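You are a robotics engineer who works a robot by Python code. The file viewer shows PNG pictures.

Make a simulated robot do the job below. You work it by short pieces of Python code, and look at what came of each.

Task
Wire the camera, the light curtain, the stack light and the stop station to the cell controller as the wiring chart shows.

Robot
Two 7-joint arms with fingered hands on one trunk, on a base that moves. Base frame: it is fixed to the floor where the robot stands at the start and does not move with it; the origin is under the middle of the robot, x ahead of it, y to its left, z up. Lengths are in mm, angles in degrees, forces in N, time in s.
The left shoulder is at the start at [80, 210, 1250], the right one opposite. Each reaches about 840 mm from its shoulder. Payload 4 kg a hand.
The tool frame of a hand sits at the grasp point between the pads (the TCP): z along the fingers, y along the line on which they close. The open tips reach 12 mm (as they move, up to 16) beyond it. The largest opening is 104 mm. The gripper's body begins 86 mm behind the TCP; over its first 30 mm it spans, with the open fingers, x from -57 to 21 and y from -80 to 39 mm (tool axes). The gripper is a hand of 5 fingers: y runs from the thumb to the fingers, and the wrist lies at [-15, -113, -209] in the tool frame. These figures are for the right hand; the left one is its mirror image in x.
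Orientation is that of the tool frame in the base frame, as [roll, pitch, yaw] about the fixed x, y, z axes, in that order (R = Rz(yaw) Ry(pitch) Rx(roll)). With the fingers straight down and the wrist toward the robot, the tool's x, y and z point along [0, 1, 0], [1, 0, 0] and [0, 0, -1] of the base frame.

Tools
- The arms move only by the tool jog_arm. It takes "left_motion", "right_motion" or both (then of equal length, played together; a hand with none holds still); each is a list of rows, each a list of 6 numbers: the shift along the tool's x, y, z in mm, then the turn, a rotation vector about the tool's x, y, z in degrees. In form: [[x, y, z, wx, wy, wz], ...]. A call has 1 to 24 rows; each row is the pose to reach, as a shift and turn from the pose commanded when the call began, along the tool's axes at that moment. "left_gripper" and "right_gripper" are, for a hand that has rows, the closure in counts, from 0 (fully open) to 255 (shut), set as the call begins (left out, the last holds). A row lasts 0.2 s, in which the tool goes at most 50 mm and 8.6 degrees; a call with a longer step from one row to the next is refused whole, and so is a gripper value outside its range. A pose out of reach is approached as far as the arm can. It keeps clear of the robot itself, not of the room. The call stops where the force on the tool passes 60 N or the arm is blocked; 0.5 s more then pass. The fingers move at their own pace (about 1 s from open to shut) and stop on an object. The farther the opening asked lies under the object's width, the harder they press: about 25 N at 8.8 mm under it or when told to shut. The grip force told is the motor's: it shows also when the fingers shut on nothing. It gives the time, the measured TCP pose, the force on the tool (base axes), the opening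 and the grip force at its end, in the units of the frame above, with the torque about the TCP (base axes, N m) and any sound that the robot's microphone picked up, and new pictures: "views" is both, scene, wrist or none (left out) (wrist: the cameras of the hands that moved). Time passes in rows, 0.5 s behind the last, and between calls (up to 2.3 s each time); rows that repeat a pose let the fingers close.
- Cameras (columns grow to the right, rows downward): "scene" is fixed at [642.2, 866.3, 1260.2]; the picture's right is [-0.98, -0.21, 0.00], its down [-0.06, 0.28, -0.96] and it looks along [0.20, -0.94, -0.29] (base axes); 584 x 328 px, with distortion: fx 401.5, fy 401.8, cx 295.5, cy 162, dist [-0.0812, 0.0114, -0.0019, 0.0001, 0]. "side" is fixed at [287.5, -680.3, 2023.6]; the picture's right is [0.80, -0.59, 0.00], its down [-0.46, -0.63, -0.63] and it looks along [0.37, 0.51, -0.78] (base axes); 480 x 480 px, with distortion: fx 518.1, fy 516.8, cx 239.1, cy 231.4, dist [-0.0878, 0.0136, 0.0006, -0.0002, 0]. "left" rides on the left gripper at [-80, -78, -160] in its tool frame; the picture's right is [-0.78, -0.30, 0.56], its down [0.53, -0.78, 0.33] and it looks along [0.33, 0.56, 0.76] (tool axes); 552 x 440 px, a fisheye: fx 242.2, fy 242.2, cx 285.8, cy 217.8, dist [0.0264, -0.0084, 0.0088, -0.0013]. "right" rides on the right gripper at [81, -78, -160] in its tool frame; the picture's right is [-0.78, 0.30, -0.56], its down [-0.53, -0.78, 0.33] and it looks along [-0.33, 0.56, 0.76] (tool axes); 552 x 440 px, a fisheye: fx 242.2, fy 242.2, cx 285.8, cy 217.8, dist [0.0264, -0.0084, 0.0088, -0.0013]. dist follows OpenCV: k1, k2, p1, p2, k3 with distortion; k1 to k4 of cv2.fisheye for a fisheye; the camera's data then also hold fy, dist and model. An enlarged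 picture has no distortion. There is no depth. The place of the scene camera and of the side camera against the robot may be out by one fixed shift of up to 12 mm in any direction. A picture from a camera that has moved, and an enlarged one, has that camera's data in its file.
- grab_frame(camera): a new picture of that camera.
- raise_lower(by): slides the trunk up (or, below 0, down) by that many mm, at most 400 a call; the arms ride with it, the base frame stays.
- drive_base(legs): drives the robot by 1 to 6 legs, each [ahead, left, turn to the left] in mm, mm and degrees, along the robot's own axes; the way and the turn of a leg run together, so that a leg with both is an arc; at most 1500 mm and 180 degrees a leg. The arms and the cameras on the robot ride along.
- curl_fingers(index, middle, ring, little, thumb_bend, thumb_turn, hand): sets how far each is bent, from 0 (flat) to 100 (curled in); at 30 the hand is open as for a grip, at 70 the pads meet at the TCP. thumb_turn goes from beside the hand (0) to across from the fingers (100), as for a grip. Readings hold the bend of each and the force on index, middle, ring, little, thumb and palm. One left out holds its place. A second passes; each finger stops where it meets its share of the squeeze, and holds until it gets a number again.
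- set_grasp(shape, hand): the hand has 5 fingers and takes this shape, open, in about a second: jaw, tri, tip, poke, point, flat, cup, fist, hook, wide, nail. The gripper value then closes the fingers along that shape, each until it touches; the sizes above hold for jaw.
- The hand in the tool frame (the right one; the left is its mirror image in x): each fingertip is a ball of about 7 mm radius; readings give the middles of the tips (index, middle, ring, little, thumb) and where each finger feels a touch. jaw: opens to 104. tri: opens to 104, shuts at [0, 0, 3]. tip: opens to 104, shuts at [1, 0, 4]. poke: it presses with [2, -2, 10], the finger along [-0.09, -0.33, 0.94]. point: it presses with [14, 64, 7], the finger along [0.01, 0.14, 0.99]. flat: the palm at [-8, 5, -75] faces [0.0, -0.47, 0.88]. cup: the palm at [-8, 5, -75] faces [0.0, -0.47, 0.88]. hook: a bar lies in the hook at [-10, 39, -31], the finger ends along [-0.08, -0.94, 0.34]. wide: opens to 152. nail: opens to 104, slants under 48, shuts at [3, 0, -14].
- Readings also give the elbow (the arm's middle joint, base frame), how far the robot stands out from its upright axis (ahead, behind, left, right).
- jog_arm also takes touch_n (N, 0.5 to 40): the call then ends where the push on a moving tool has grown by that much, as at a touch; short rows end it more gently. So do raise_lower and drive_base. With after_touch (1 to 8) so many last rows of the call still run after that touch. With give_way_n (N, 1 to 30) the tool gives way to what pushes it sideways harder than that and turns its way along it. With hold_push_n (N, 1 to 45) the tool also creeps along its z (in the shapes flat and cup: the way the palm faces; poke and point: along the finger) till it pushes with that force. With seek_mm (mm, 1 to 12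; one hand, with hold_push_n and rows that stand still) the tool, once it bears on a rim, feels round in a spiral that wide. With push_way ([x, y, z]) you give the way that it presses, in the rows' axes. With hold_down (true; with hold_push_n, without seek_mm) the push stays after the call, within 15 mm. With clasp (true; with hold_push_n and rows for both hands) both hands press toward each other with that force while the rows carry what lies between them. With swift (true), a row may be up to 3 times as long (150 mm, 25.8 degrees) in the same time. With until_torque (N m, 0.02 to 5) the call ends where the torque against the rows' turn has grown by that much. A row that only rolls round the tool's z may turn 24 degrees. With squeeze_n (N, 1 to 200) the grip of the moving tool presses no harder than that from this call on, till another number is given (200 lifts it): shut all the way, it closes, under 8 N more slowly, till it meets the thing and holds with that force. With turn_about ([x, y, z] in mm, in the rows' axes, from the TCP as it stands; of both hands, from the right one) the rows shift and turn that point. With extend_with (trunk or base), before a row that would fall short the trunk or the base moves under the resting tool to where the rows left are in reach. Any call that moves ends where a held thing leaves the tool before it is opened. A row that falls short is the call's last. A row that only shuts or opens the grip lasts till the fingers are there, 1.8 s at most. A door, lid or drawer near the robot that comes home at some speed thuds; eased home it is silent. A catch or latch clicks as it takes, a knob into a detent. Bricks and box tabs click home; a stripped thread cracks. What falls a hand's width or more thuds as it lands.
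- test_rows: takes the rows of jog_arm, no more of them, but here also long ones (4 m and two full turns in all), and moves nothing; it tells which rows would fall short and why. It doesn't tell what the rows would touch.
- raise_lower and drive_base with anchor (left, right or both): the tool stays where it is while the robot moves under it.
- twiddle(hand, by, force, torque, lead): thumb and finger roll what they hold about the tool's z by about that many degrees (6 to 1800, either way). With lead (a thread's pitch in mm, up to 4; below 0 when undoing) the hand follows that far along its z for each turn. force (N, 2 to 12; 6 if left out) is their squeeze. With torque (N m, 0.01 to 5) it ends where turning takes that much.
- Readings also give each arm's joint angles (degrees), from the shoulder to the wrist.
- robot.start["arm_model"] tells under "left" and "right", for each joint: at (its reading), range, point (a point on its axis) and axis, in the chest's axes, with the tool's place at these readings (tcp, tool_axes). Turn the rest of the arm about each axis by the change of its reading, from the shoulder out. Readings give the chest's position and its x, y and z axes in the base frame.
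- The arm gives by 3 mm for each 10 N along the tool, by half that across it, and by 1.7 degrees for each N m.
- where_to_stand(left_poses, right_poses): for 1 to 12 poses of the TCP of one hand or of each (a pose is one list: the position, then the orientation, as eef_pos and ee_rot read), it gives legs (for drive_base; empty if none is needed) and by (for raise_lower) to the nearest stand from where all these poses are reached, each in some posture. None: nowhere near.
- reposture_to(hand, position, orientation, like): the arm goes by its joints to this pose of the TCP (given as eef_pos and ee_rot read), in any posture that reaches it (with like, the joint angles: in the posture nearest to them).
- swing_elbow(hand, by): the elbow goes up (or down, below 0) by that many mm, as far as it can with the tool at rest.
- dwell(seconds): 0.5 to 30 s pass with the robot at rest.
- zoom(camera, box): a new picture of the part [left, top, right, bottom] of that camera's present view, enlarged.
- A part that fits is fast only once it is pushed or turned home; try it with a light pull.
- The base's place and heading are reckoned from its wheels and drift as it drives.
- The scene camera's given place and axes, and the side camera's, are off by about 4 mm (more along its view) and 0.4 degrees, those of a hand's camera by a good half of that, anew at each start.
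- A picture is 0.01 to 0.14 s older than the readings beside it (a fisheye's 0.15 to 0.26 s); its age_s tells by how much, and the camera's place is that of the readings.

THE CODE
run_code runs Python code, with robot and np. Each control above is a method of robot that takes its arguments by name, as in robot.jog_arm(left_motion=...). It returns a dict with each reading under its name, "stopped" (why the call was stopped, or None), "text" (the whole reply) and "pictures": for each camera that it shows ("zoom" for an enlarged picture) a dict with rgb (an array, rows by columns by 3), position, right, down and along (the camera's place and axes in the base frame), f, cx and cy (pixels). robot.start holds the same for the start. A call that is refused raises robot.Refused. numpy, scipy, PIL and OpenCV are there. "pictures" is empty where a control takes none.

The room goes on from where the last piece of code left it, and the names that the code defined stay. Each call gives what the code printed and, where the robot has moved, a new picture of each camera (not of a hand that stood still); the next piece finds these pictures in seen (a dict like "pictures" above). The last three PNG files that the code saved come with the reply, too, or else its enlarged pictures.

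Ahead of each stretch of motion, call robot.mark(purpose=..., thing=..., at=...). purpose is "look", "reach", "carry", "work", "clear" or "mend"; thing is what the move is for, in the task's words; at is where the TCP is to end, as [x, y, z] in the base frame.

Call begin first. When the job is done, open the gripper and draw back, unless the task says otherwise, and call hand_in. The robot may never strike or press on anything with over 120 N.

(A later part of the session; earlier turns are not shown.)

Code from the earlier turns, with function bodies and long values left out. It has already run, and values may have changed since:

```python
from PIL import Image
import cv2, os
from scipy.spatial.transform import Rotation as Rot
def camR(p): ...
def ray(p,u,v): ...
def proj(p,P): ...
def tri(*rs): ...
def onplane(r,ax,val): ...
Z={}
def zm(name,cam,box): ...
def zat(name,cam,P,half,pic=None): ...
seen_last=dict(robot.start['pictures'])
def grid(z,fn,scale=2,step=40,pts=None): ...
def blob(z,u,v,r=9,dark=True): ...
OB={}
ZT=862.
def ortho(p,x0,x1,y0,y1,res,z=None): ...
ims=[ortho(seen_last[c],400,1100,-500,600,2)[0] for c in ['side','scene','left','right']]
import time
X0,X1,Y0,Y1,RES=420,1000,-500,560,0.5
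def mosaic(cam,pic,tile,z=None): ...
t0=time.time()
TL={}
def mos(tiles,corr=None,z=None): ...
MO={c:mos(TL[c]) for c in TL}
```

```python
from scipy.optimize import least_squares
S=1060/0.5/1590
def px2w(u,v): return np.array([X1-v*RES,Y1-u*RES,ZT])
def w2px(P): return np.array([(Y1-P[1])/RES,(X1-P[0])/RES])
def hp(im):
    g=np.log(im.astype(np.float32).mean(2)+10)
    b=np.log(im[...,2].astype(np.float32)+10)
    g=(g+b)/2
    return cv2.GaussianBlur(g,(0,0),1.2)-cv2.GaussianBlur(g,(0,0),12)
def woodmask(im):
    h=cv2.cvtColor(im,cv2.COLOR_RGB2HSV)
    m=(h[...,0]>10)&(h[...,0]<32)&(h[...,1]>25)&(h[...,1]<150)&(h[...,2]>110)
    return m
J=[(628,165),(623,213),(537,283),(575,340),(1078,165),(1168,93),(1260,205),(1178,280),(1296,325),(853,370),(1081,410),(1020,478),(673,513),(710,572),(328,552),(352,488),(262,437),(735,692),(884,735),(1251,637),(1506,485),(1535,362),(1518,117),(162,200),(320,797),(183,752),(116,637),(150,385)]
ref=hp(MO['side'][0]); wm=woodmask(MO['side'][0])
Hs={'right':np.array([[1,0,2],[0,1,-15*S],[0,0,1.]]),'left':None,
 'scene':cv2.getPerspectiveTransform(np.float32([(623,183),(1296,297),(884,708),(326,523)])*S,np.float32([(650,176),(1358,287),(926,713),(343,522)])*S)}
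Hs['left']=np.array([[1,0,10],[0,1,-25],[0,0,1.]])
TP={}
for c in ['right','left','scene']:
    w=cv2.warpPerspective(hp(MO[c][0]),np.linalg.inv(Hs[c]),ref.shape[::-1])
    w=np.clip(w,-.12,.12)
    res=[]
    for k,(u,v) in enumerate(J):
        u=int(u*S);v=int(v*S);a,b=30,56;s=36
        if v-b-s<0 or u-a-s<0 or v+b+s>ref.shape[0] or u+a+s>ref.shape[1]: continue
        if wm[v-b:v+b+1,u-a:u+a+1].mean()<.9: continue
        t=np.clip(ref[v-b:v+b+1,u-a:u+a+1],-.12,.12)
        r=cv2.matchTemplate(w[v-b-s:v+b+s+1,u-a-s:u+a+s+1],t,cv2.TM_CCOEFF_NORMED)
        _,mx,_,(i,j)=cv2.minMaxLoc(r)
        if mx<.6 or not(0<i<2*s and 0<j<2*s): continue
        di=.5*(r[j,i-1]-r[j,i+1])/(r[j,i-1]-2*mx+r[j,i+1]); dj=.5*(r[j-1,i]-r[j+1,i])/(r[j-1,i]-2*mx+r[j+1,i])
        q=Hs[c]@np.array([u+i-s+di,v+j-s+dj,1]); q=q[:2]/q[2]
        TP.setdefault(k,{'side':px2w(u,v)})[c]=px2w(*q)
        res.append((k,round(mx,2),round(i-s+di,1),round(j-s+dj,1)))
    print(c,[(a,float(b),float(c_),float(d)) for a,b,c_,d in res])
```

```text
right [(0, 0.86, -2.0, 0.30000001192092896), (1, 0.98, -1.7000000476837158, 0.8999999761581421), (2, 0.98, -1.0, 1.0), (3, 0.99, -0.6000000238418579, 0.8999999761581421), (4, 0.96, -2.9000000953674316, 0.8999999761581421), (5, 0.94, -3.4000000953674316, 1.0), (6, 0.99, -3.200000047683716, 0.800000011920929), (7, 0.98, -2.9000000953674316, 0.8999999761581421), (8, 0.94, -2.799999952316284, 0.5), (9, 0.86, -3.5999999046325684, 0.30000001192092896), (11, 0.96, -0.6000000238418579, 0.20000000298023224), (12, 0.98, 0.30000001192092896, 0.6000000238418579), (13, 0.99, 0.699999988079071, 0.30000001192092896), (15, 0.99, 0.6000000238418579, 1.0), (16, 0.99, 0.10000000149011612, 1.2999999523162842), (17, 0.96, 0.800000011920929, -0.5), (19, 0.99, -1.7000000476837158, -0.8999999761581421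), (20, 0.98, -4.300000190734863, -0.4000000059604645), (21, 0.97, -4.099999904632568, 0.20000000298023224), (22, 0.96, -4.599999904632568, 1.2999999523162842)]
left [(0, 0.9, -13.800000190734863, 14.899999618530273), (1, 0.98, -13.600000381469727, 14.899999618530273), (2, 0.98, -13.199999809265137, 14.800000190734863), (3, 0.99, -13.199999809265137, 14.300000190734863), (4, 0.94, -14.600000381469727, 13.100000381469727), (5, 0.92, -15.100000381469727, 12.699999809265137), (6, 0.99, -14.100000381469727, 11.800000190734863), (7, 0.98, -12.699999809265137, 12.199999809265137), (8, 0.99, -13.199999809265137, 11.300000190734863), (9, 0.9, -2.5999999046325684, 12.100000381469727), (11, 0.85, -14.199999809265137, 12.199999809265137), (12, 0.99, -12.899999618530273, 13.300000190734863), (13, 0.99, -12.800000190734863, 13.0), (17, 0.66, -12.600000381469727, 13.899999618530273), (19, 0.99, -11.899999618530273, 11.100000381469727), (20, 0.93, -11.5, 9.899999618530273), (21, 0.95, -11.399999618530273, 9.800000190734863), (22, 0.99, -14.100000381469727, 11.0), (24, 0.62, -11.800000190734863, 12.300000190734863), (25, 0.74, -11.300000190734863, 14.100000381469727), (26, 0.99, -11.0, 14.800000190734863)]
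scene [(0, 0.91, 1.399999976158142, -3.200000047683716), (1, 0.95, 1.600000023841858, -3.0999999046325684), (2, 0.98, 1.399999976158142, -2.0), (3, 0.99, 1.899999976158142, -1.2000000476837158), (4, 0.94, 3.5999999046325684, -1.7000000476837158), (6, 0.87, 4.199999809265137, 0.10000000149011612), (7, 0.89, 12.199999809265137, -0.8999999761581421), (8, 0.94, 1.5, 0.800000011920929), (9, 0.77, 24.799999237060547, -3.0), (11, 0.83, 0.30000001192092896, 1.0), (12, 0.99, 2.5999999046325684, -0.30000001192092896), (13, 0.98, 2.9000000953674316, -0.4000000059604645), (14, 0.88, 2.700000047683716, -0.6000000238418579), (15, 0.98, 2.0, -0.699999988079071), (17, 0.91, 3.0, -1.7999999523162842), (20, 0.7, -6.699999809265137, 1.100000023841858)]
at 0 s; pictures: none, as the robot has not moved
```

```python
zm('s_stop','side',[155,105,225,175])
def sock(z,u,v,r=9):
    b=blob(z,u,v,r); return b[:2]
CAMS=['side','scene','left','right']
P0=dict(robot.start['pictures'])
def dirof(c,P):
    d=P-P0[c]['position']; return d/np.linalg.norm(d)
obsP=[(k,c,dirof(c,P)) for k,dd in TP.items() for c,P in dd.items() if k not in(9,) and not(c=='scene' and k in(7,20))]
zc={'s':'side','r':'right','l':'left','c':'scene'}
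OB['cam']={'r_cam':(125.5,233),'l_cam':(127.5,427),'s_cam':(90.3,174)}
OB['light']={'r_cam':sock(Z['r_cam'],372,408,12),'l_cam':sock(Z['l_cam'],356,229,12),'s_cam':sock(Z['s_cam'],301,341,12)}
OB['curtain']={'r_stop':sock(Z['r_stop'],336,377),'c_stop':sock(Z['c_stop'],397,150,10)}
OB['stop']={'r_stop':sock(Z['r_stop'],130,233,12)}
for i,(u,v) in {1:(303,236),2:(320,204),3:(336,175)}.items(): OB['p%d'%i]['c_ports']=sock(Z['c_ports'],u,v,6)
print(OB)
grid(Z['s_stop'],'a.png')
```

```text
{'p1': {'s_ports': (np.float64(69.953125), np.float64(104.90625)), 'r_ports': (np.float64(164.5909090909091), np.float64(259.25757575757575)), 'c_ports': (np.float64(302.4736842105263), np.float64(235.26315789473685))}, 'p2': {'s_ports': (np.float64(131.02898550724638), np.float64(153.46376811594203)), 'r_ports': (np.float64(231.14754098360655), np.float64(306.4590163934426)), 'c_ports': (np.float64(319.55555555555554), np.float64(203.94444444444446))}, 'p3': {'s_ports': (np.float64(193.94366197183098), np.float64(203.49295774647888)), 'r_ports': (np.float64(293.14814814814815), np.float64(350.4074074074074)), 'l_ports': (np.float64(197.59139784946237), np.float64(415.59139784946234)), 'c_ports': (np.float64(335.4), np.float64(174.8))}, 'p4': {'s_ports': (np.float64(258.5921052631579), np.float64(255.0)), 'r_ports': (np.float64(351.1), np.float64(391.36)), 'l_ports': (np.float64(265.41584158415844), np.float64(356.9009900990099))}, 'p5': {'s_ports': (np.float64(325.1589147286822), np.float64(307.8759689922481)), 'r_ports': (np.float64(405.2094594594595), np.float64(429.61486486486484)), 'l_ports': (np.float64(335.9180790960452), np.float64(295.728813559322))}, 'p6': {'s_ports': (np.float64(393.6909090909091), np.float64(362.4509090909091)), 'r_ports': (np.float64(456.02255639097746), np.float64(465.6616541353383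)), 'l_ports': (np.float64(409.572192513369), np.float64(232.03475935828877))}, 'cam': {'r_cam': (125.5, 233), 'l_cam': (127.5, 427), 's_cam': (90.3, 174)}, 'light': {'r_cam': (np.float64(371.4887218045113), np.float64(407.8721804511278)), 'l_cam': (np.float64(355.51937984496124), np.float64(229.4418604651163)), 's_cam': (np.float64(300.3829787234043), np.float64(341.4255319148936))}, 'curtain': {'r_stop': (np.float64(335.2244897959184), np.float64(376.9183673469388)), 'c_stop': (np.float64(397.5), np.float64(148.0))}, 'stop': {'r_stop': (np.float64(131.1159420289855), np.float64(232.53623188405797))}}
at 0 s; pictures: a.png
```

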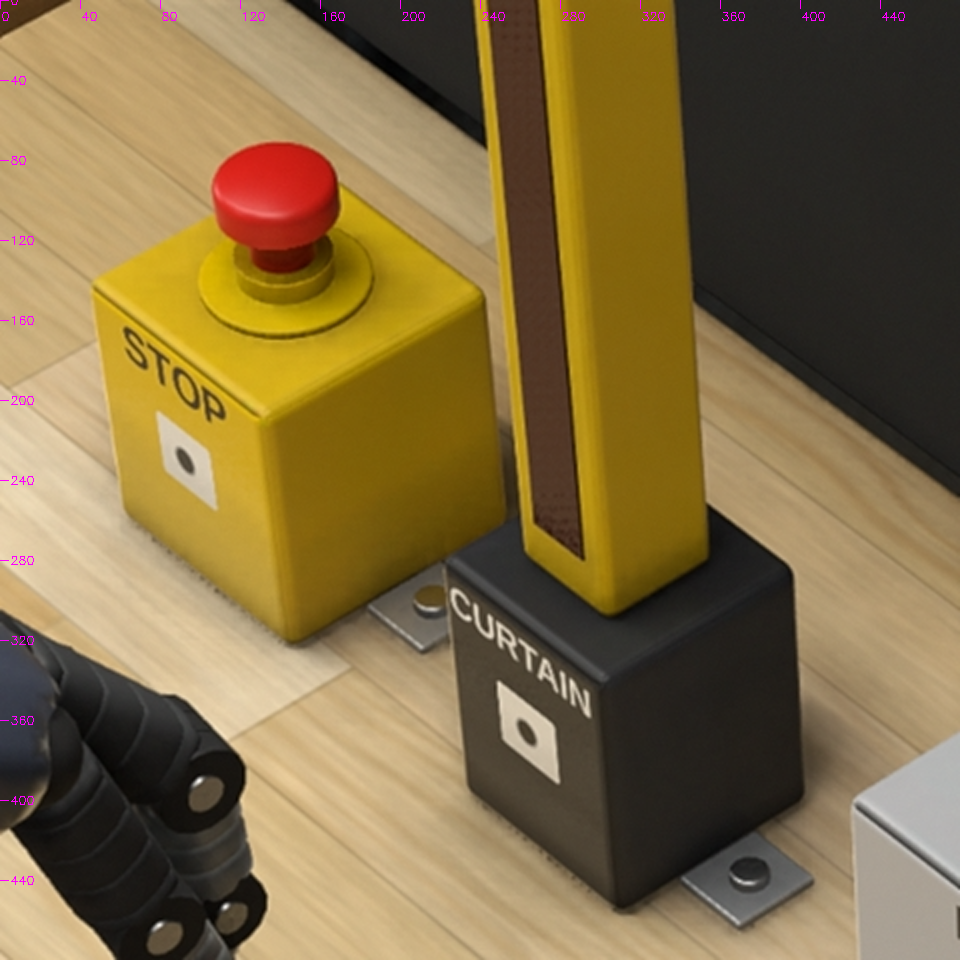

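```python
OB['curtain']['s_stop']=sock(Z['s_stop'],263,365,8); OB['stop']['s_stop']=sock(Z['s_stop'],92,230,9)
obs3=[(n,zc[k[0]],ray(Z[k],*uv)[1]) for n,dd in OB.items() for k,uv in dd.items()]
kP=sorted(set(o[0] for o in obsP)); k3=list(OB)
def unpack(x):
    cam={c:x[6*i:6*i+6] for i,c in enumerate(CAMS)}; sh=x[24:27]; zt=x[27]
    pp={k:np.r_[x[28+2*i:30+2*i],zt] for i,k in enumerate(kP)}; o=28+2*len(kP)
    p3={k:x[o+3*i:o+3*i+3] for i,k in enumerate(k3)}
    return cam,sh,zt,pp,p3
def resid(x):
    cam,sh,zt,pp,p3=unpack(x); r=[]
    Rs={c:Rot.from_rotvec(np.radians(cam[c][3:])).as_matrix() for c in CAMS}
    os_={c:P0[c]['position']+cam[c][:3]+(sh if c in('side','scene') else 0) for c in CAMS}
    for L,pts in((obsP,pp),(obs3,p3)):
        for k,c,d in L:
            r+=list(np.cross(pts[k]-os_[c],Rs[c]@d)/0.3)
    for c in CAMS:
        s=(3,.3) if c in('side','scene') else (1.7,.2)
        r+=list(cam[c][:3]/s[0])+list(cam[c][3:]/s[1])
    r+=list(sh/6)
    return np.array(r)
x0=np.r_[np.zeros(27),862,np.concatenate([TP[k]['side'][:2] for k in kP]),np.concatenate([tri(*[(P0[c]['position'],d) for n,c,d in obs3 if n==k])[0] for k in k3])]
sol=least_squares(resid,x0,loss='soft_l1')
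cam,sh,zt,pp,p3=unpack(sol.x)
np.set_printoptions(precision=2)
print(cam,sh,zt); 
for k in p3: print(k,p3[k])
r=resid(sol.x); print(np.sqrt((r[:-27]**2).mean())*.3, np.abs(r[:-27]).max()*.3)
cov=np.linalg.inv(sol.jac.T@sol.jac); print(np.sqrt(np.diag(cov))[[27,-3,-2,-1]])
```

```text
{'side': array([ 1.91, -0.68, -0.26,  0.15, -0.05,  0.08]), 'scene': array([-0.47,  0.52, -0.57,  0.48, -0.09,  0.03]), 'left': array([ 0.55, -1.84, -1.24,  0.21, -0.19, -0.06]), 'right': array([-1.04,  2.01,  1.89, -0.04,  0.15, -0.04])} [ 7.1  -0.59 -3.92] 861.3311580130623
p1 [909.12 230.62 901.33]
p2 [914.21 185.19 901.08]
p3 [918.94 139.32 901.36]
p4 [923.89  93.71 901.28]
p5 [928.77  48.07 901.43]
p6 [933.61   2.38 901.5 ]
cam [ 949.52 -141.7   901.46]
light [ 963.6  -270.38  901.16]
curtain [893.54 374.47 901.25]
stop [879.57 503.74 901.08]
0.08137357697407813 0.5938791736779336
[2.28 2.29 3.09 2.56]
at 0 s; pictures: none, as the robot has not moved
```

```python
ZT=float(zt); SOCK={k:v.copy() for k,v in p3.items()}; CC={c:cam[c].copy() for c in cam}; SH=sh.copy()
def fix(p,c):
    R=Rot.from_rotvec(np.radians(CC[c][3:])).as_matrix(); q=dict(p)
    q['position']=p['position']+CC[c][:3]+(SH if c in('side','scene') else 0)
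    for a in('right','down','along'): q[a]=R@p[a]
    return q
MO={c:mos(TL[c],lambda p:fix(p,c)) for c in TL}
A=np.array([SOCK[k][:2] for k in SOCK]); u_,s_,vt=np.linalg.svd(A-A.mean(0)); n=vt[1]*np.sign(vt[1][0]); print(n,np.degrees(np.arctan2(n[1],n[0])),A@n)
NS=np.r_[n,0]; LS=np.array([-n[1],n[0],0])
def plugview(name,P,half=35,z=None,cams=('side','right','left','scene'),res=0.125,pics=None):
    ims=[]
    for c in cams:
        pic=fix(P0[c],c); d=np.linalg.norm(P-pic['position'])
        uv=proj(pic,[P+np.array([a,b,0]) for a in(-half,half) for b in (-half,half)])
        box=[uv[:,0].min(),uv[:,1].min(),uv[:,0].max(),uv[:,1].max()]
        try: zz=fix(zm(name+c,c,box),c)
        except robot.Refused as e: print(e); continue
        Z[name+c]=zz
        im,_=ortho(zz,P[0]-half,P[0]+half,P[1]-half,P[1]+half,res,P[2]); im=im.copy()
        for t in range(int(np.ceil((P[0]-half)/10)*10),int(P[0]+half),10):
            Y=int((P[0]+half-t)/res); cv2.line(im,(0,Y),(10,Y),(255,0,255),1); cv2.putText(im,str(t),(12,Y+4),0,.4,(255,0,255),1)
        for t in range(int(np.ceil((P[1]-half)/10)*10),int(P[1]+half),10):
            X=int((P[1]+half-t)/res); cv2.line(im,(X,0),(X,10),(255,0,255),1); cv2.putText(im,str(t),(X-12,22),0,.4,(255,0,255),1)
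        ims.append(im)
    Image.fromarray(np.hstack(ims)).save(name+'.png')
plugview('yel',np.array([720,-42,ZT+7]),half=45,res=.15,cams=('side','right','left'))
plugview('blu',np.array([762,-230,ZT+7]),half=45,res=.15,cams=('side','right','left'))
plugview('ora',np.array([665,-308,ZT+7]),half=45,res=.15,cams=('side','right','left'))
```

```text
[0.99 0.11] 6.187239827595961 [928.68 928.85 928.6  928.61 928.54 928.43 928.72 928.85 928.69 928.74]
at 0 s; pictures: yel.png, blu.png, ora.png
```

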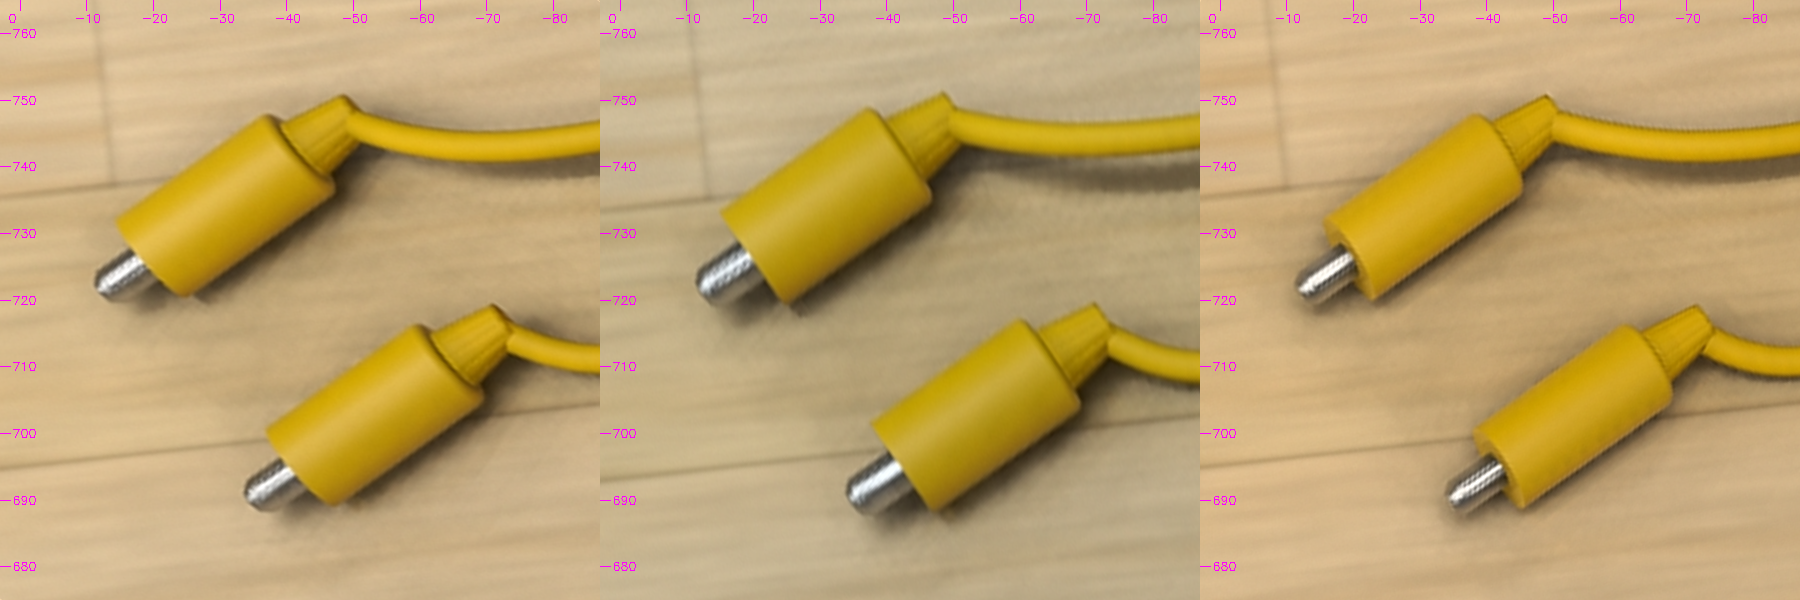

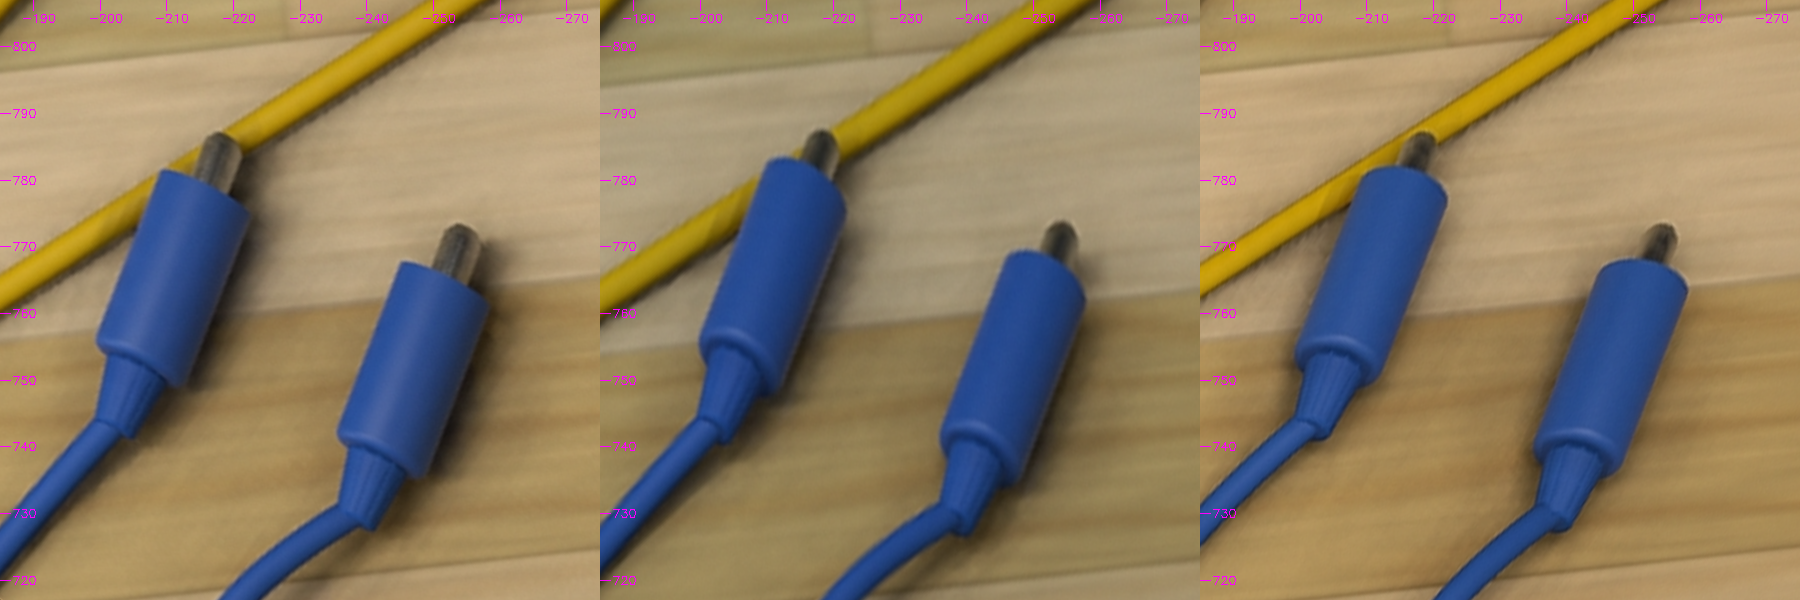

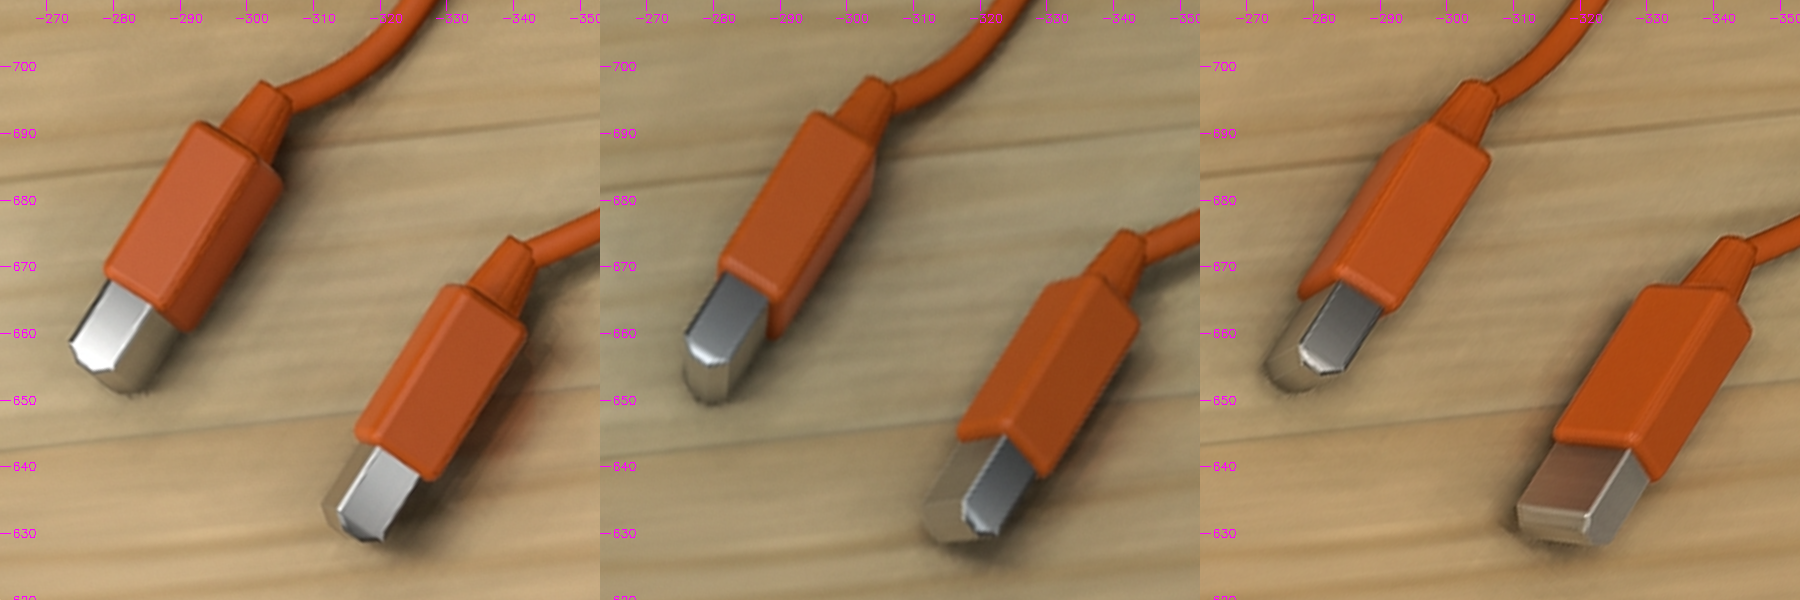

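```python
plugview('gre',np.array([555,222,ZT+7]),half=45,res=.15,cams=('side','right','scene'))
def faceview(name,P,half,pics,res=0.05):
    ims=[]
    for zz in pics:
        a=np.arange(half,-half,-res)
        B,A=np.meshgrid(a,a,indexing='ij')
        Q=P+A[...,None]*LS+B[...,None]*np.array([0,0,1.])
        uv=proj(zz,Q.reshape(-1,3)).reshape(A.shape+(2,)).astype(np.float32)
        im=cv2.remap(zz['rgb'],uv[...,0],uv[...,1],cv2.INTER_CUBIC).copy()
        for t in range(-int(half)//5*5,int(half)+1,5):
            X=int((half-t)/res); cv2.line(im,(X,0),(X,10),(255,0,255),1); cv2.putText(im,str(t),(X-8,22),0,.4,(255,0,255),1);cv2.line(im,(0,X),(10,X),(255,0,255),1)
        ims.append(im)
    im=np.hstack(ims); 
    if name: Image.fromarray(im).save(name+'.png')
    return im
rows=[faceview(None,SOCK[k],16,[fix(Z[a],zc[a[0]]) for a in OB[k]][:3],0.1) for k in ('p5','cam','p4')]
Image.fromarray(np.vstack(rows)).save('f.png')
ims=[]
for c in ('scene','left'):
  for P in ([674,-290,ZT+8],[650,-328,ZT+8]):
    u,v=proj(fix(P0[c],c),P)[0]; h=10 if c=='scene' else 14
    zz=fix(zm('t',c,[u-h,v-h*.56,u+h,v+h*.56]),c); Z['or_%s_%d'%(c,len(ims)%2)]=zz; ims.append(zz['rgb'][:328,:552] if c=='scene' else zz['rgb'][112:440])
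Image.fromarray(np.vstack([np.hstack(ims[:2]),np.hstack(ims[2:])])).save('g.png')
```

```text
at 0 s; pictures: gre.png, f.png, g.png
```

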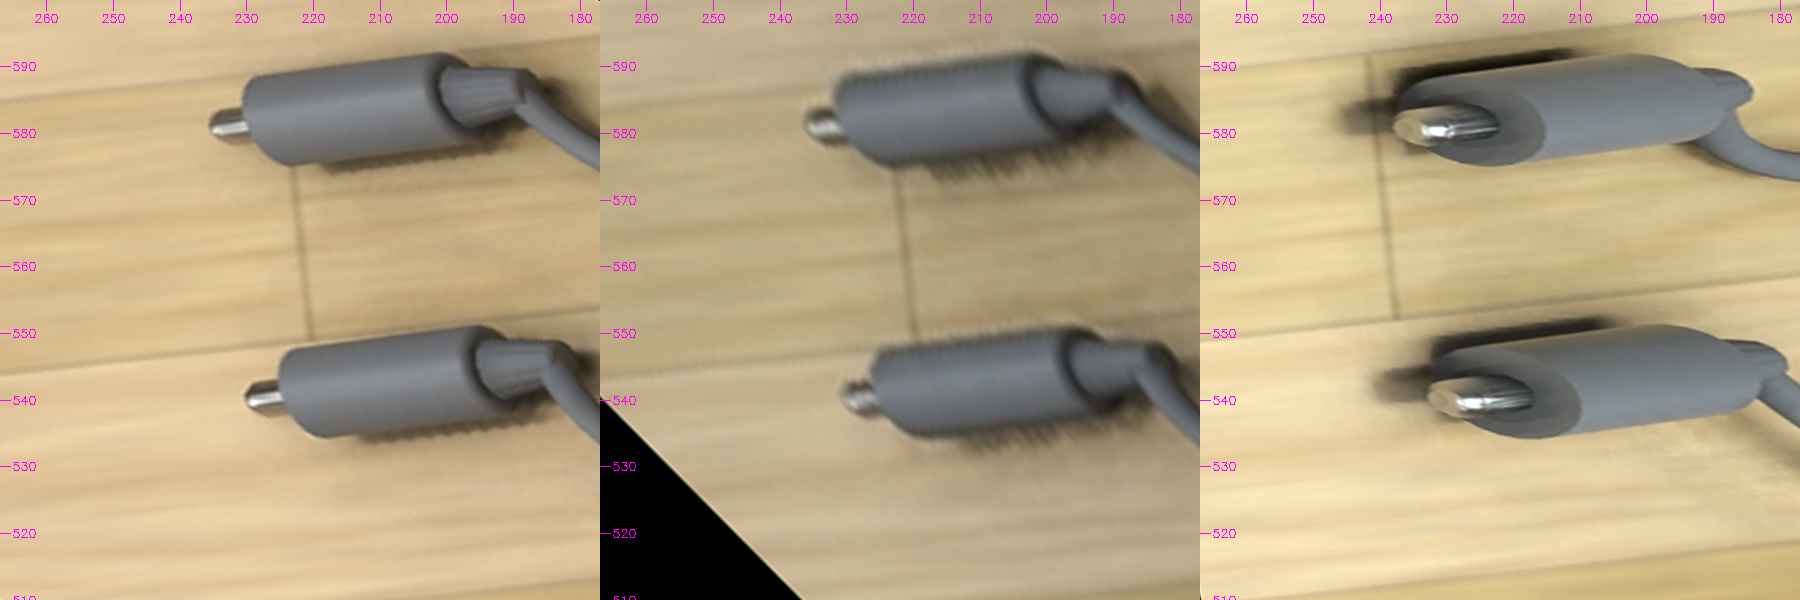

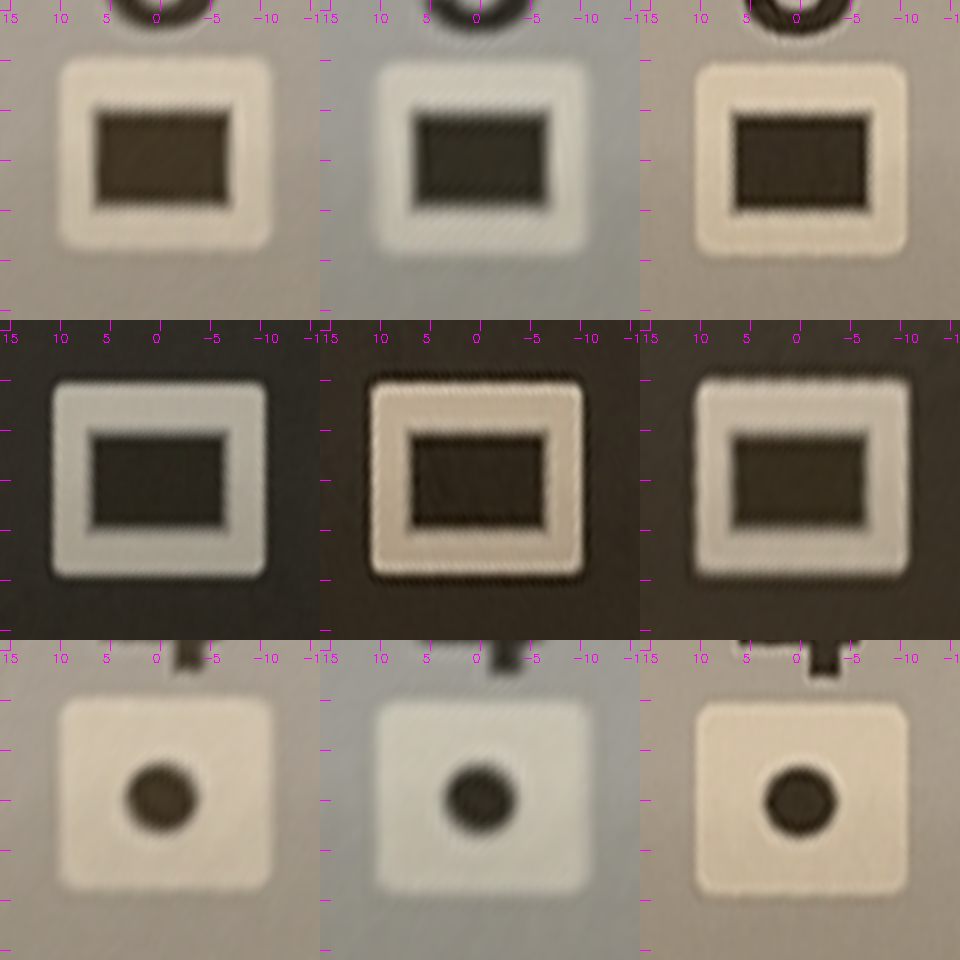

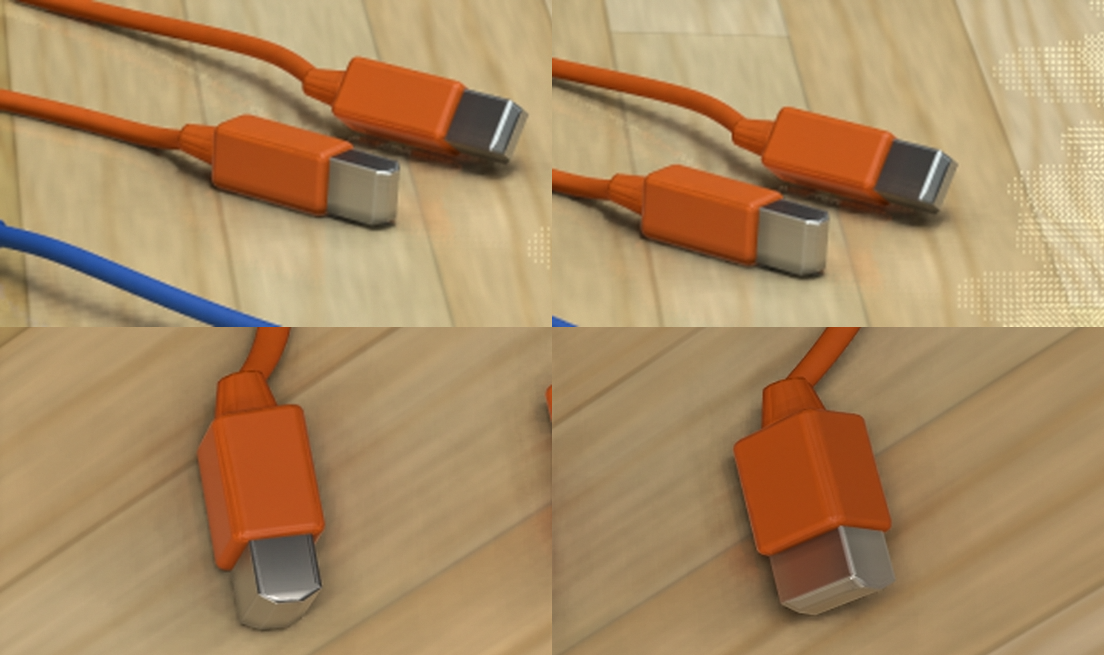

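```python
AM=robot.start['arm_model']
def Rv(v): return Rot.from_rotvec(v).as_matrix()
def fk(side,q,pts=False):
    m=AM[side]; R=np.eye(3); t=np.zeros(3); P=[];A=[]
    for i in range(7):
        a=np.array(m['axis'][i],float); a/=np.linalg.norm(a); p=np.array(m['point'][i],float)
        P.append(R@p+t); A.append(R@a)
        th=np.radians(q[i]-m['at'][i]); K=np.array([[0,-a[2],a[1]],[a[2],0,-a[0]],[-a[1],a[0],0]])
        Ri=np.eye(3)+np.sin(th)*K+(1-np.cos(th))*K@K
        t=t+R@(p-Ri@p); R=R@Ri
    T=R@np.array(m['tcp'])+t; Rt=R@np.array(m['tool_axes']).T
    return (T,Rt,np.array(P),np.array(A)) if pts else (T,Rt)
def ik(side,T,Rt,q0,it=80,wmid=0.02):
    lim=np.array(AM[side]['range']); q=np.array(q0,float); mid=lim.mean(1); half=(lim[:,1]-lim[:,0])/2
    for k in range(it):
        t,R,P,A=fk(side,q,True)
        e=np.r_[(T-t)/300,Rot.from_matrix(Rt@R.T).as_rotvec()]
        J=np.vstack([np.cross(A,t-P).T/300,A.T])
        Ji=J.T@np.linalg.inv(J@J.T+1e-3*np.eye(6))
        u=(q-mid)/half; g=-u**7*(2.0 if k<it-15 else 0)
        dq=Ji@e+(np.eye(7)-Ji@J)@g*0.15
        dq=np.degrees(dq); m=np.abs(dq).max()
        if m>10: dq*=10/m
        q=np.clip(q+dq,lim[:,0],lim[:,1])
    t,R=fk(side,q)
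    return q,np.linalg.norm(T-t),np.degrees(Rot.from_matrix(Rt@R.T).magnitude())
def Rz(a): return Rv([0,0,np.radians(a)])
def handR(side,head,tilt,roll=0):
    # plug axis heading 'head'; tilt: fingers lean toward the pin; roll>0 brings the wrist over the plug
    if side=='right':
        R=np.array([[1,0,0],[0,-1,0],[0,0,-1.]]).T; s=1
    else:
        R=np.array([[-1,0,0],[0,1,0],[0,0,-1.]]).T; s=-1
    return Rz(head)@Rv([np.radians(s*roll),0,0])@Rv([0,-np.radians(tilt),0])@R
print(handR('right',0,25,20)@np.array([-15,-113,-209]),handR('left',0,25,20)@np.array([15,-113,-209]),handR('right',0,25,0)@np.array([81,-78,-160]))
HN=float(np.degrees(np.arctan2(NS[1],NS[0])))
def sl(P): return np.array([P[:3]@NS,P[:3]@LS])
def tochest(T,R,base,zc):
    Rb=Rz(base[2]); return Rb.T@(T-np.array([base[0],base[1],zc])),Rb.T@R
q0={s:AM[s]['at'] for s in AM}
t,R,P,A=fk('right',q0['right'],True); print(np.linalg.norm(P[3]-P[1]),np.linalg.norm(P[5]-P[3]))
np.set_printoptions(precision=0)
for zc in (1250,1350):
 for fw in (600,680):
  for lat in (-400,-300,-200,-100,0,100):
    s=''
    for roll in (0,25):
        T=np.array([fw,lat,901-zc]); q,e,a=ik('right',T,handR('right',0,25,roll),q0['right']); s+=' %s %.0f %.0f |'%(q,e,a)
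    print(zc,fw,lat,s)
```

```text
[-101.92   43.57  210.69] [-101.92  -43.57  210.69] [  5.79  78.   179.24]
300.6604729591171 300.62323596156034
1250 600 -400  [ 34.  37. -39.  73. -16. -82. 101.] 0 0 | [ 45.  45. -43.  69.  17. -82.  98.] 0 0 |
1250 600 -300  [ 16.  34. -31.  74. -25. -90. 107.] 0 0 | [ 35.  40. -43.  76.  11. -88. 109.] 0 0 |
1250 600 -200  [ -6.  35. -16.  70. -34. -95. 113.] 0 0 | [ 17.  38. -35.  77.   2. -93. 118.] 0 0 |
1250 600 -100  [-26.  42.  -4.  58. -41. -97. 121.] 0 0 | [ -6.  38. -20.  72.  -8. -95. 124.] 0 0 |
1250 600 0  [-35.  54.  -7.  37. -37. -98. 134.] 0 0 | [-27.  44.  -4.  60. -19. -93. 130.] 0 0 |
1250 600 100  [-51.  80. -46.   2.   6. -82. 149.] 127 17 | [-39.  57.   1.  38. -24. -88. 141.] 0 0 |
1250 680 -400  [ 24.  52. -38.  47. -11. -74. 106.] 0 0 | [ 31.  58. -37.  42.  19. -72.  97.] 0 0 |
1250 680 -300  [ 12.  50. -34.  49. -17. -82. 114.] 0 0 | [ 23.  53. -36.  51.  13. -79. 108.] 0 0 |
1250 680 -200  [ -3.  52. -29.  44. -21. -87. 121.] 0 0 | [ 10.  52. -31.  52.   6. -83. 118.] 0 0 |
1250 680 -100  [-17.  61. -29.  28. -18. -87. 131.] 0 0 | [ -6.  54. -24.  46.  -2. -84. 125.] 0 0 |
1250 680 0  [-39.  80. -47.   2.   4. -74. 141.] 127 17 | [-20.  62. -20.  30.  -4. -80. 135.] 0 0 |
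1250 680 100  [-55.  88. -49.   2.   9. -72. 143.] 288 37 | [-38.  82. -41.   2.  18. -65. 142.] 112 14 |
1350 600 -400  [ 32.  33. -39.  58. -21. -67. 110.] 0 0 | [ 41.  38. -39.  56.  12. -66.  96.] 0 0 |
1350 600 -300  [ 17.  30. -34.  60. -26. -76. 118.] 0 0 | [ 31.  33. -38.  64.   4. -72. 108.] 0 0 |
1350 600 -200  [ -4.  32. -24.  55. -31. -82. 126.] 0 0 | [ 14.  31. -31.  65.  -3. -76. 119.] 0 0 |
1350 600 -100  [-22.  40. -13.  42. -35. -85. 135.] 0 0 | [ -8.  33. -18.  59. -11. -79. 128.] 0 0 |
1350 600 0  [-34.  58. -29.  11. -17. -81. 151.] 0 0 | [-28.  41.  -4.  46. -20. -77. 136.] 0 0 |
1350 600 100  [-57.  77. -44.   2.   7. -70. 154.] 236 30 | [-36.  58. -12.  17. -15. -70. 151.] 0 0 |
1350 680 -400  [ 18.  51. -36.  27. -16. -58. 116.] 0 0 | [ 26.  56. -35.  24.  18. -54.  96.] 0 0 |
1350 680 -300  [  7.  49. -33.  30. -20. -66. 124.] 0 0 | [ 19.  49. -34.  36.   9. -62. 109.] 0 0 |
1350 680 -200  [ -7.  53. -32.  22. -20. -71. 133.] 0 0 | [  6.  48. -29.  38.   2. -66. 120.] 0 0 |
1350 680 -100  [-28.  68. -44.   2.  -2. -63. 143.] 100 12 | [ -9.  52. -23.  29.  -3. -67. 130.] 0 0 |
1350 680 0  [-44.  76. -45.   2.   4. -63. 146.] 237 29 | [-25.  67. -39.   2.  14. -56. 140.] 27 3 |
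1350 680 100  [-58.  83. -46.   2.   8. -63. 148.] 352 43 | [-43.  78. -40.   2.  19. -51. 144.] 231 27 |
at 0 s; pictures: none, as the robot has not moved
```

```python
def bright(z,fn,g=0.5):
    Image.fromarray((255*(z['rgb']/255.)**g).astype(np.uint8)).save(fn)
bright(zm('a','side',[0,240,240,480]),'a.png')
bright(zm('b','side',[240,240,480,480]),'b.png')
im=np.hstack([P0['right']['rgb'],P0['left']['rgb']]); Image.fromarray((255*(im/255.)**.5).astype(np.uint8)).resize((1656,660)).save('c.png')
np.set_printoptions(precision=1)
print(tri(ray(P0['right'],111,345),ray(P0['left'],432,368)))
print(tri(ray(P0['right'],80,390),ray(P0['left'],475,367)))
```

```text
(array([ 866.9, -284.3, 3478.8]), array([99.6, 99.6]))
(array([ 270.7, -139.9,  856.7]), array([123.4, 123.4]))
at 0 s; pictures: a.png, b.png, c.png
```

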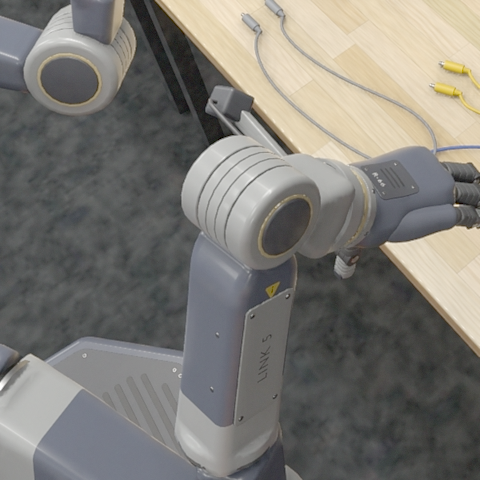

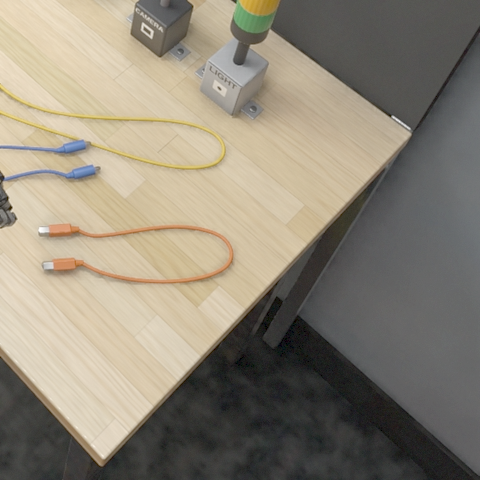

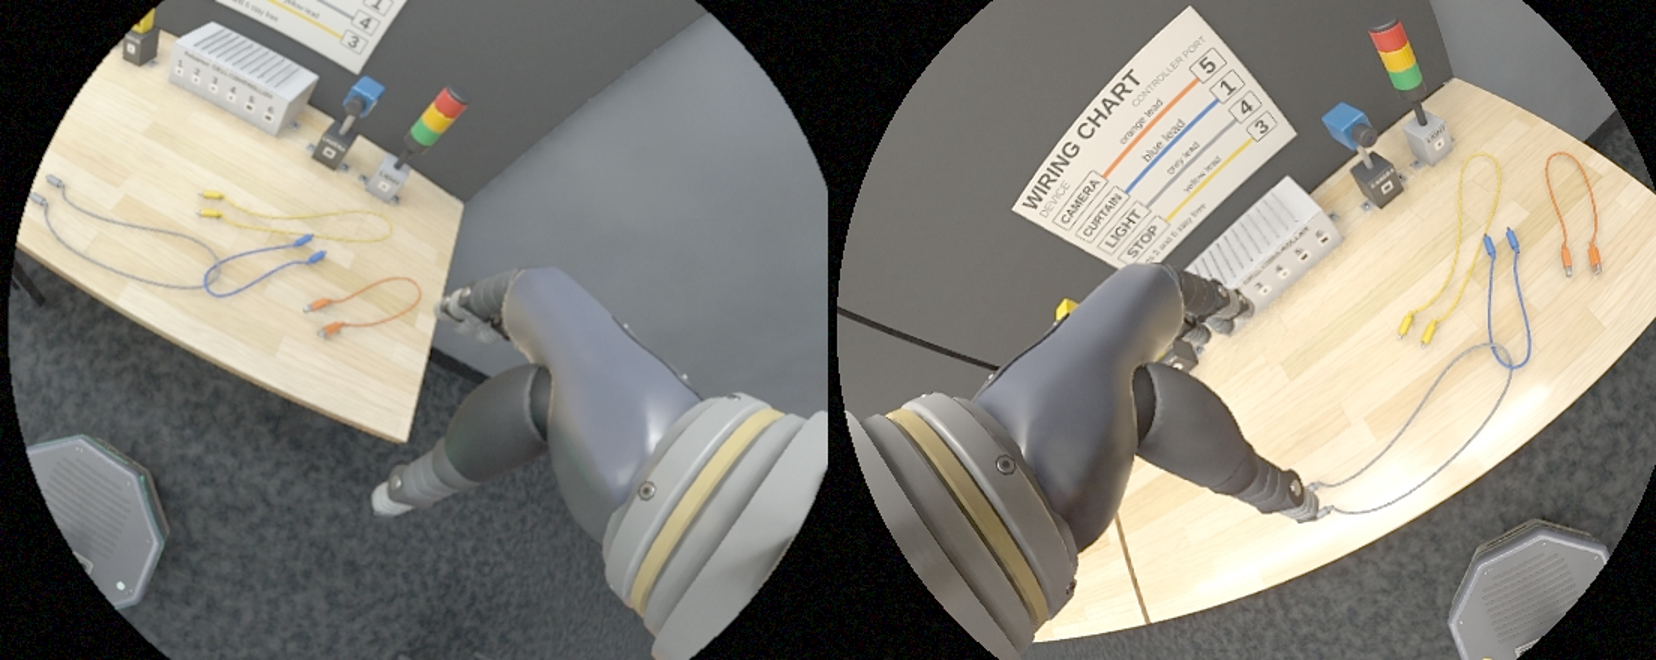

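```python
PL={'B2':(751.5,-247,-20),'Y1':(734.5,-30.5,125),'Y2':(703,-53,125),'O1':(676,-292,148),'O2':(653,-329,148),'G1':(583.5,213,97),'G2':(542.5,207.5,97),'B1':(690,400,135)}
def basefrom(s,l,yaw): 
    p=s*NS+l*LS; return (p[0],p[1],HN+yaw)
def chk(base,zc,items,roll=0):
    for k in items:
        if k in PL: T=np.array([PL[k][0],PL[k][1],ZT+7]); R=handR('right',PL[k][2],25,0)
        else: T=SOCK[k]-NS*15; R=handR('right',HN,25,roll)
        t,r=tochest(T,R,base,zc); q,e,a=ik('right',t,r,[10,40,-30,70,0,-85,60])
        print(' ',k,t,q.round(),round(e),round(a))
np.set_printoptions(precision=0)
for st,zc,items in [((270,300,22),1300,['B2','p1','B1','curtain','Y1','stop','Y2','p3']),((270,70,0),1300,['O1','O2','p5','cam','G1','G2','p4','light']),((280,0,10),1300,['O1','O2','p5','cam','G1','G2','p4','light'])]:
    b=basefrom(*st); print(st,np.array(b)); chk(b,zc,items,10)
np.set_printoptions(precision=1)
sc=fix(P0['scene'],'scene'); sd=fix(P0['side'],'side')
print('curtain top',tri(ray(sc,175,113),ray(sd,194,85)))
print('light top',tri(ray(sc,262.5,78),ray(sd,379,219)))
print('cam lens',tri(ray(sc,274,124),ray(sd,317.5,228)))
print('stop button',tri(ray(sc,145,290),ray(sd,175,119)))
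print('ctrl top',tri(ray(sc,228,213),ray(sd,217.5,164)))
```

```text
(270, 300, 22) [236. 327.  28.]
  B2 [ 183. -750. -432.] [ 61.  26.  18.  67. -34. -55.  77.] 0 0
  p1 [ 534. -398. -399.] [  9.  25.   3.  76. -33. -85. 108.] 0 0
  B1 [ 434. -150. -432.] [ 41.   2. -27.  94.  39. -74. -25.] 0 0
  curtain [ 588. -263. -399.] [-19.  36.  21.  62. -46. -88. 121.] 0 0
  Y1 [ 270. -551. -432.] [  84.   38.  -12.   49.   48. -102.  -70.] 0 0
  stop [ 637. -143. -399.] [-27.  54.  23.  34. -54. -86. 139.] 0 0
  Y2 [ 232. -556. -432.] [  87.   37.   -7.   50.   44. -106.  -75.] 0 0
  p3 [ 499. -483. -399.] [ 27.  24.  -4.  78. -26. -80.  98.] 0 0
(270, 70, 0) [261.  99.   6.]
  O1 [ 371. -433. -432.] [ 74.  54. -72.  42.  92. -94. -80.] 0 0
  O2 [ 344. -467. -432.] [ 76.  56. -73.  38.  93. -97. -86.] 0 0
  p5 [ 644. -122. -399.] [-21.  44.   2.  48. -35. -82. 121.] 0 0
  cam [ 644. -313. -399.] [  8.  38. -10.  58. -23. -75. 103.] 0 0
  G1 [ 333.   79. -432.] [  4. -14. -47. 103. -19. -51.  51.] 0 0
  G2 [ 292.   78. -432.] [  1. -22. -45. 107. -26. -48.  53.] 0 0
  p4 [ 644.  -76. -399.] [-26.  48.   5.  41. -38. -82. 126.] 0 0
  light [ 644. -443. -399.] [ 24.  44. -13.  49. -15. -66.  91.] 0 0
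(280, 0, 10) [278.  30.  16.]
  O1 [ 292. -420. -432.] [  95.   37.  -61.   65.   72. -103.  -72.] 0 0
  O2 [ 260. -449. -432.] [  98.   39.  -61.   62.   72. -106.  -77.] 0 0
  p5 [ 615. -162. -399.] [-25.  40.  15.  55. -44. -86. 123.] 0 0
  cam [ 582. -350. -399.] [  9.  29.  -4.  71. -28. -82. 105.] 0 0
  G1 [ 344.   91. -432.] [ -1.  -6. -52.  99. -30. -59.  76.] 0 0
  G2 [ 303.   97. -432.] [ -1. -13. -55. 102. -38. -59.  79.] 0 0
  p4 [ 623. -116. -399.] [-30.  46.  17.  47. -47. -86. 129.] 0 0
  light [ 560. -477. -399.] [ 29.  31.  -9.  68. -20. -73.  92.] 0 0
curtain top (array([ 921.3,  381.3, 1160. ]), array([0.6, 0.6]))
light top (array([ 992.2, -264.8, 1142.7]), array([1.2, 1.2]))
cam lens (array([ 929.2, -145.1, 1036. ]), array([1.3, 1.3]))
stop button (array([914.8, 504.9, 965.1]), array([1., 1.]))
ctrl top (array([906.1, 255.9, 959. ]), array([0.9, 0.9]))
at 0 s; pictures: none, as the robot has not moved
```

```python
from scipy.spatial.transform import Slerp
from scipy.interpolate import PchipInterpolator, CubicSpline
LAST=dict(robot.start)
def pose(side='right',r=None):
    r=r or LAST
    return np.array(r[side+'_eef_pos'],float),Rot.from_euler('xyz',r[side+'_ee_rot'],degrees=True).as_matrix()
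def upd(r,show=True,side='right'):
    global LAST
    LAST=r
    if show:
        print('t',r['t'],'stopped',r['stopped'],'pos',r[side+'_eef_pos'],'rot',r[side+'_ee_rot'],'F',r[side+'_contact_force'],'gap',r[side+'_finger_gap'],'grip',r[side+'_grip_force'])
        print('  q',r[side+'_joint angles'],'chest',r['chest position'],'ff',r[side+'_finger forces'])
        for l in r['text'].split('\n'):
            if not any(l.startswith(k) for k in ('left_','right_','t:','trunk','robot x','stands','chest')): print('  >',l)
    return r
def path(start,wps,n=None,vmax=42,wmax=7.5,ease=True):
    Ts=np.array([start[0]]+[w[0] for w in wps]); Rs=Rot.from_matrix([start[1]]+[w[1] for w in wps])
    d=np.linalg.norm(np.diff(Ts,axis=0),axis=1)/vmax; a=np.degrees((Rs[:-1].inv()*Rs[1:]).magnitude())/wmax
    u=np.r_[0,np.cumsum(np.maximum(np.maximum(d,a),1e-3))]
    f=PchipInterpolator(u,Ts) if len(wps)>1 else (lambda x: Ts[0]+np.outer(x/u[-1],Ts[1]-Ts[0]))
    g=Slerp(u,Rs)
    N=n or max(1,int(np.ceil(u[-1])))
    while True:
        w=np.ones(N)
        if ease and N>=4: w[0]=.6;w[-1]=.45
        if ease and N>=7: w[-2]=.8
        x=np.clip(np.cumsum(w)/w.sum()*u[-1],0,u[-1])
        P=f(x); R=g(x)
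        dp=np.linalg.norm(np.diff(np.vstack([Ts[:1],P]),axis=0),axis=1).max()
        RR=Rot.concatenate([Rs[0],R]); da=np.degrees((RR[:-1].inv()*RR[1:]).magnitude()).max()
        if dp<=min(48.5,vmax*1.16) and da<=min(8.3,wmax*1.12): break
        N+=1
    return [(P[i],R[i].as_matrix()) for i in range(N)]
def rows(start,ps):
    T0,R0=start
    return [[float(x) for x in np.r_[R0.T@(T-T0),np.degrees(Rot.from_matrix(R0.T@R).as_rotvec())]] for T,R in ps]
def basepose(r=None): return np.array((r or LAST)['robot x, y, heading'],float)
b2=basefrom(270,300,22)
Tb,Rb=tochest(np.array([751.5,-247,1090.]),handR('right',-20,25,0),b2,0); print(Tb,Rot.from_matrix(Rb).as_euler('xyz',degrees=True))
sL=pose('left'); sR=pose('right')
pR=path(sR,[(Tb,Rb)]); pL=path(sL,[(np.array([330,300,1080.]),Rz(10)@sL[1]),(np.array([170,400,800.]),Rz(20)@sL[1])])
N=max(len(pR),len(pL)); pR=path(sR,[(Tb,Rb)],n=N); pL=path(sL,[(np.array([330,300,1080.]),Rz(10)@sL[1]),(np.array([170,400,800.]),Rz(20)@sL[1])],n=N)
print(len(pR),len(pL))
print(robot.test_rows(left_motion=rows(sL,pL),right_motion=rows(sR,pR))['text'])
for s,p in(('left',pL),('right',pR)):
    q=AM[s]['at']
    for T,R in p:
        q,e,a=ik(s,T-np.array([3,-2,1250]),R,q,it=40)
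    print(q,e,a,fk(s,q,True)[2][3])
```

```text
[ 183.  -749.7 1090. ] [180.  -25.  -48.2]
19 19
left hand would fall short: row 12, 13, 14, 15, 16, 17, 18, 19 (row 12: the arm would meet the robot's body; short by 6.0 mm and 0.0 degrees; another posture of the arm reaches the last pose; with extend_with the robot looks for a place from which the rows are in reach)
left fingertips at the last pose, as now bent (base frame): [[225.0, 415.0, 795.0], [221.0, 431.0, 794.0], [216.0, 448.0, 798.0], [208.0, 461.0, 817.0], [113.0, 381.0, 796.0]]
right fingertips at the last pose, as now bent (base frame): [[143.0, -792.0, 1091.0], [132.0, -782.0, 1083.0], [121.0, -769.0, 1079.0], [108.0, -751.0, 1090.0], [226.0, -710.0, 1090.0]]
[  -2.3   42.3  137.9  114.2    4.9  -99.6 -119.3] 2.8563464471519893e-13 7.611120024841152e-14 [ 289.   189.6 -211.4]
[ 34.2  71.6  64.5  87.3 -65.9 -69.6  33.8] 1.302446348448666e-13 2.0042925919283963e-14 [ 320.  -351.9 -101.5]
at 0 s; pictures: scene, side
```

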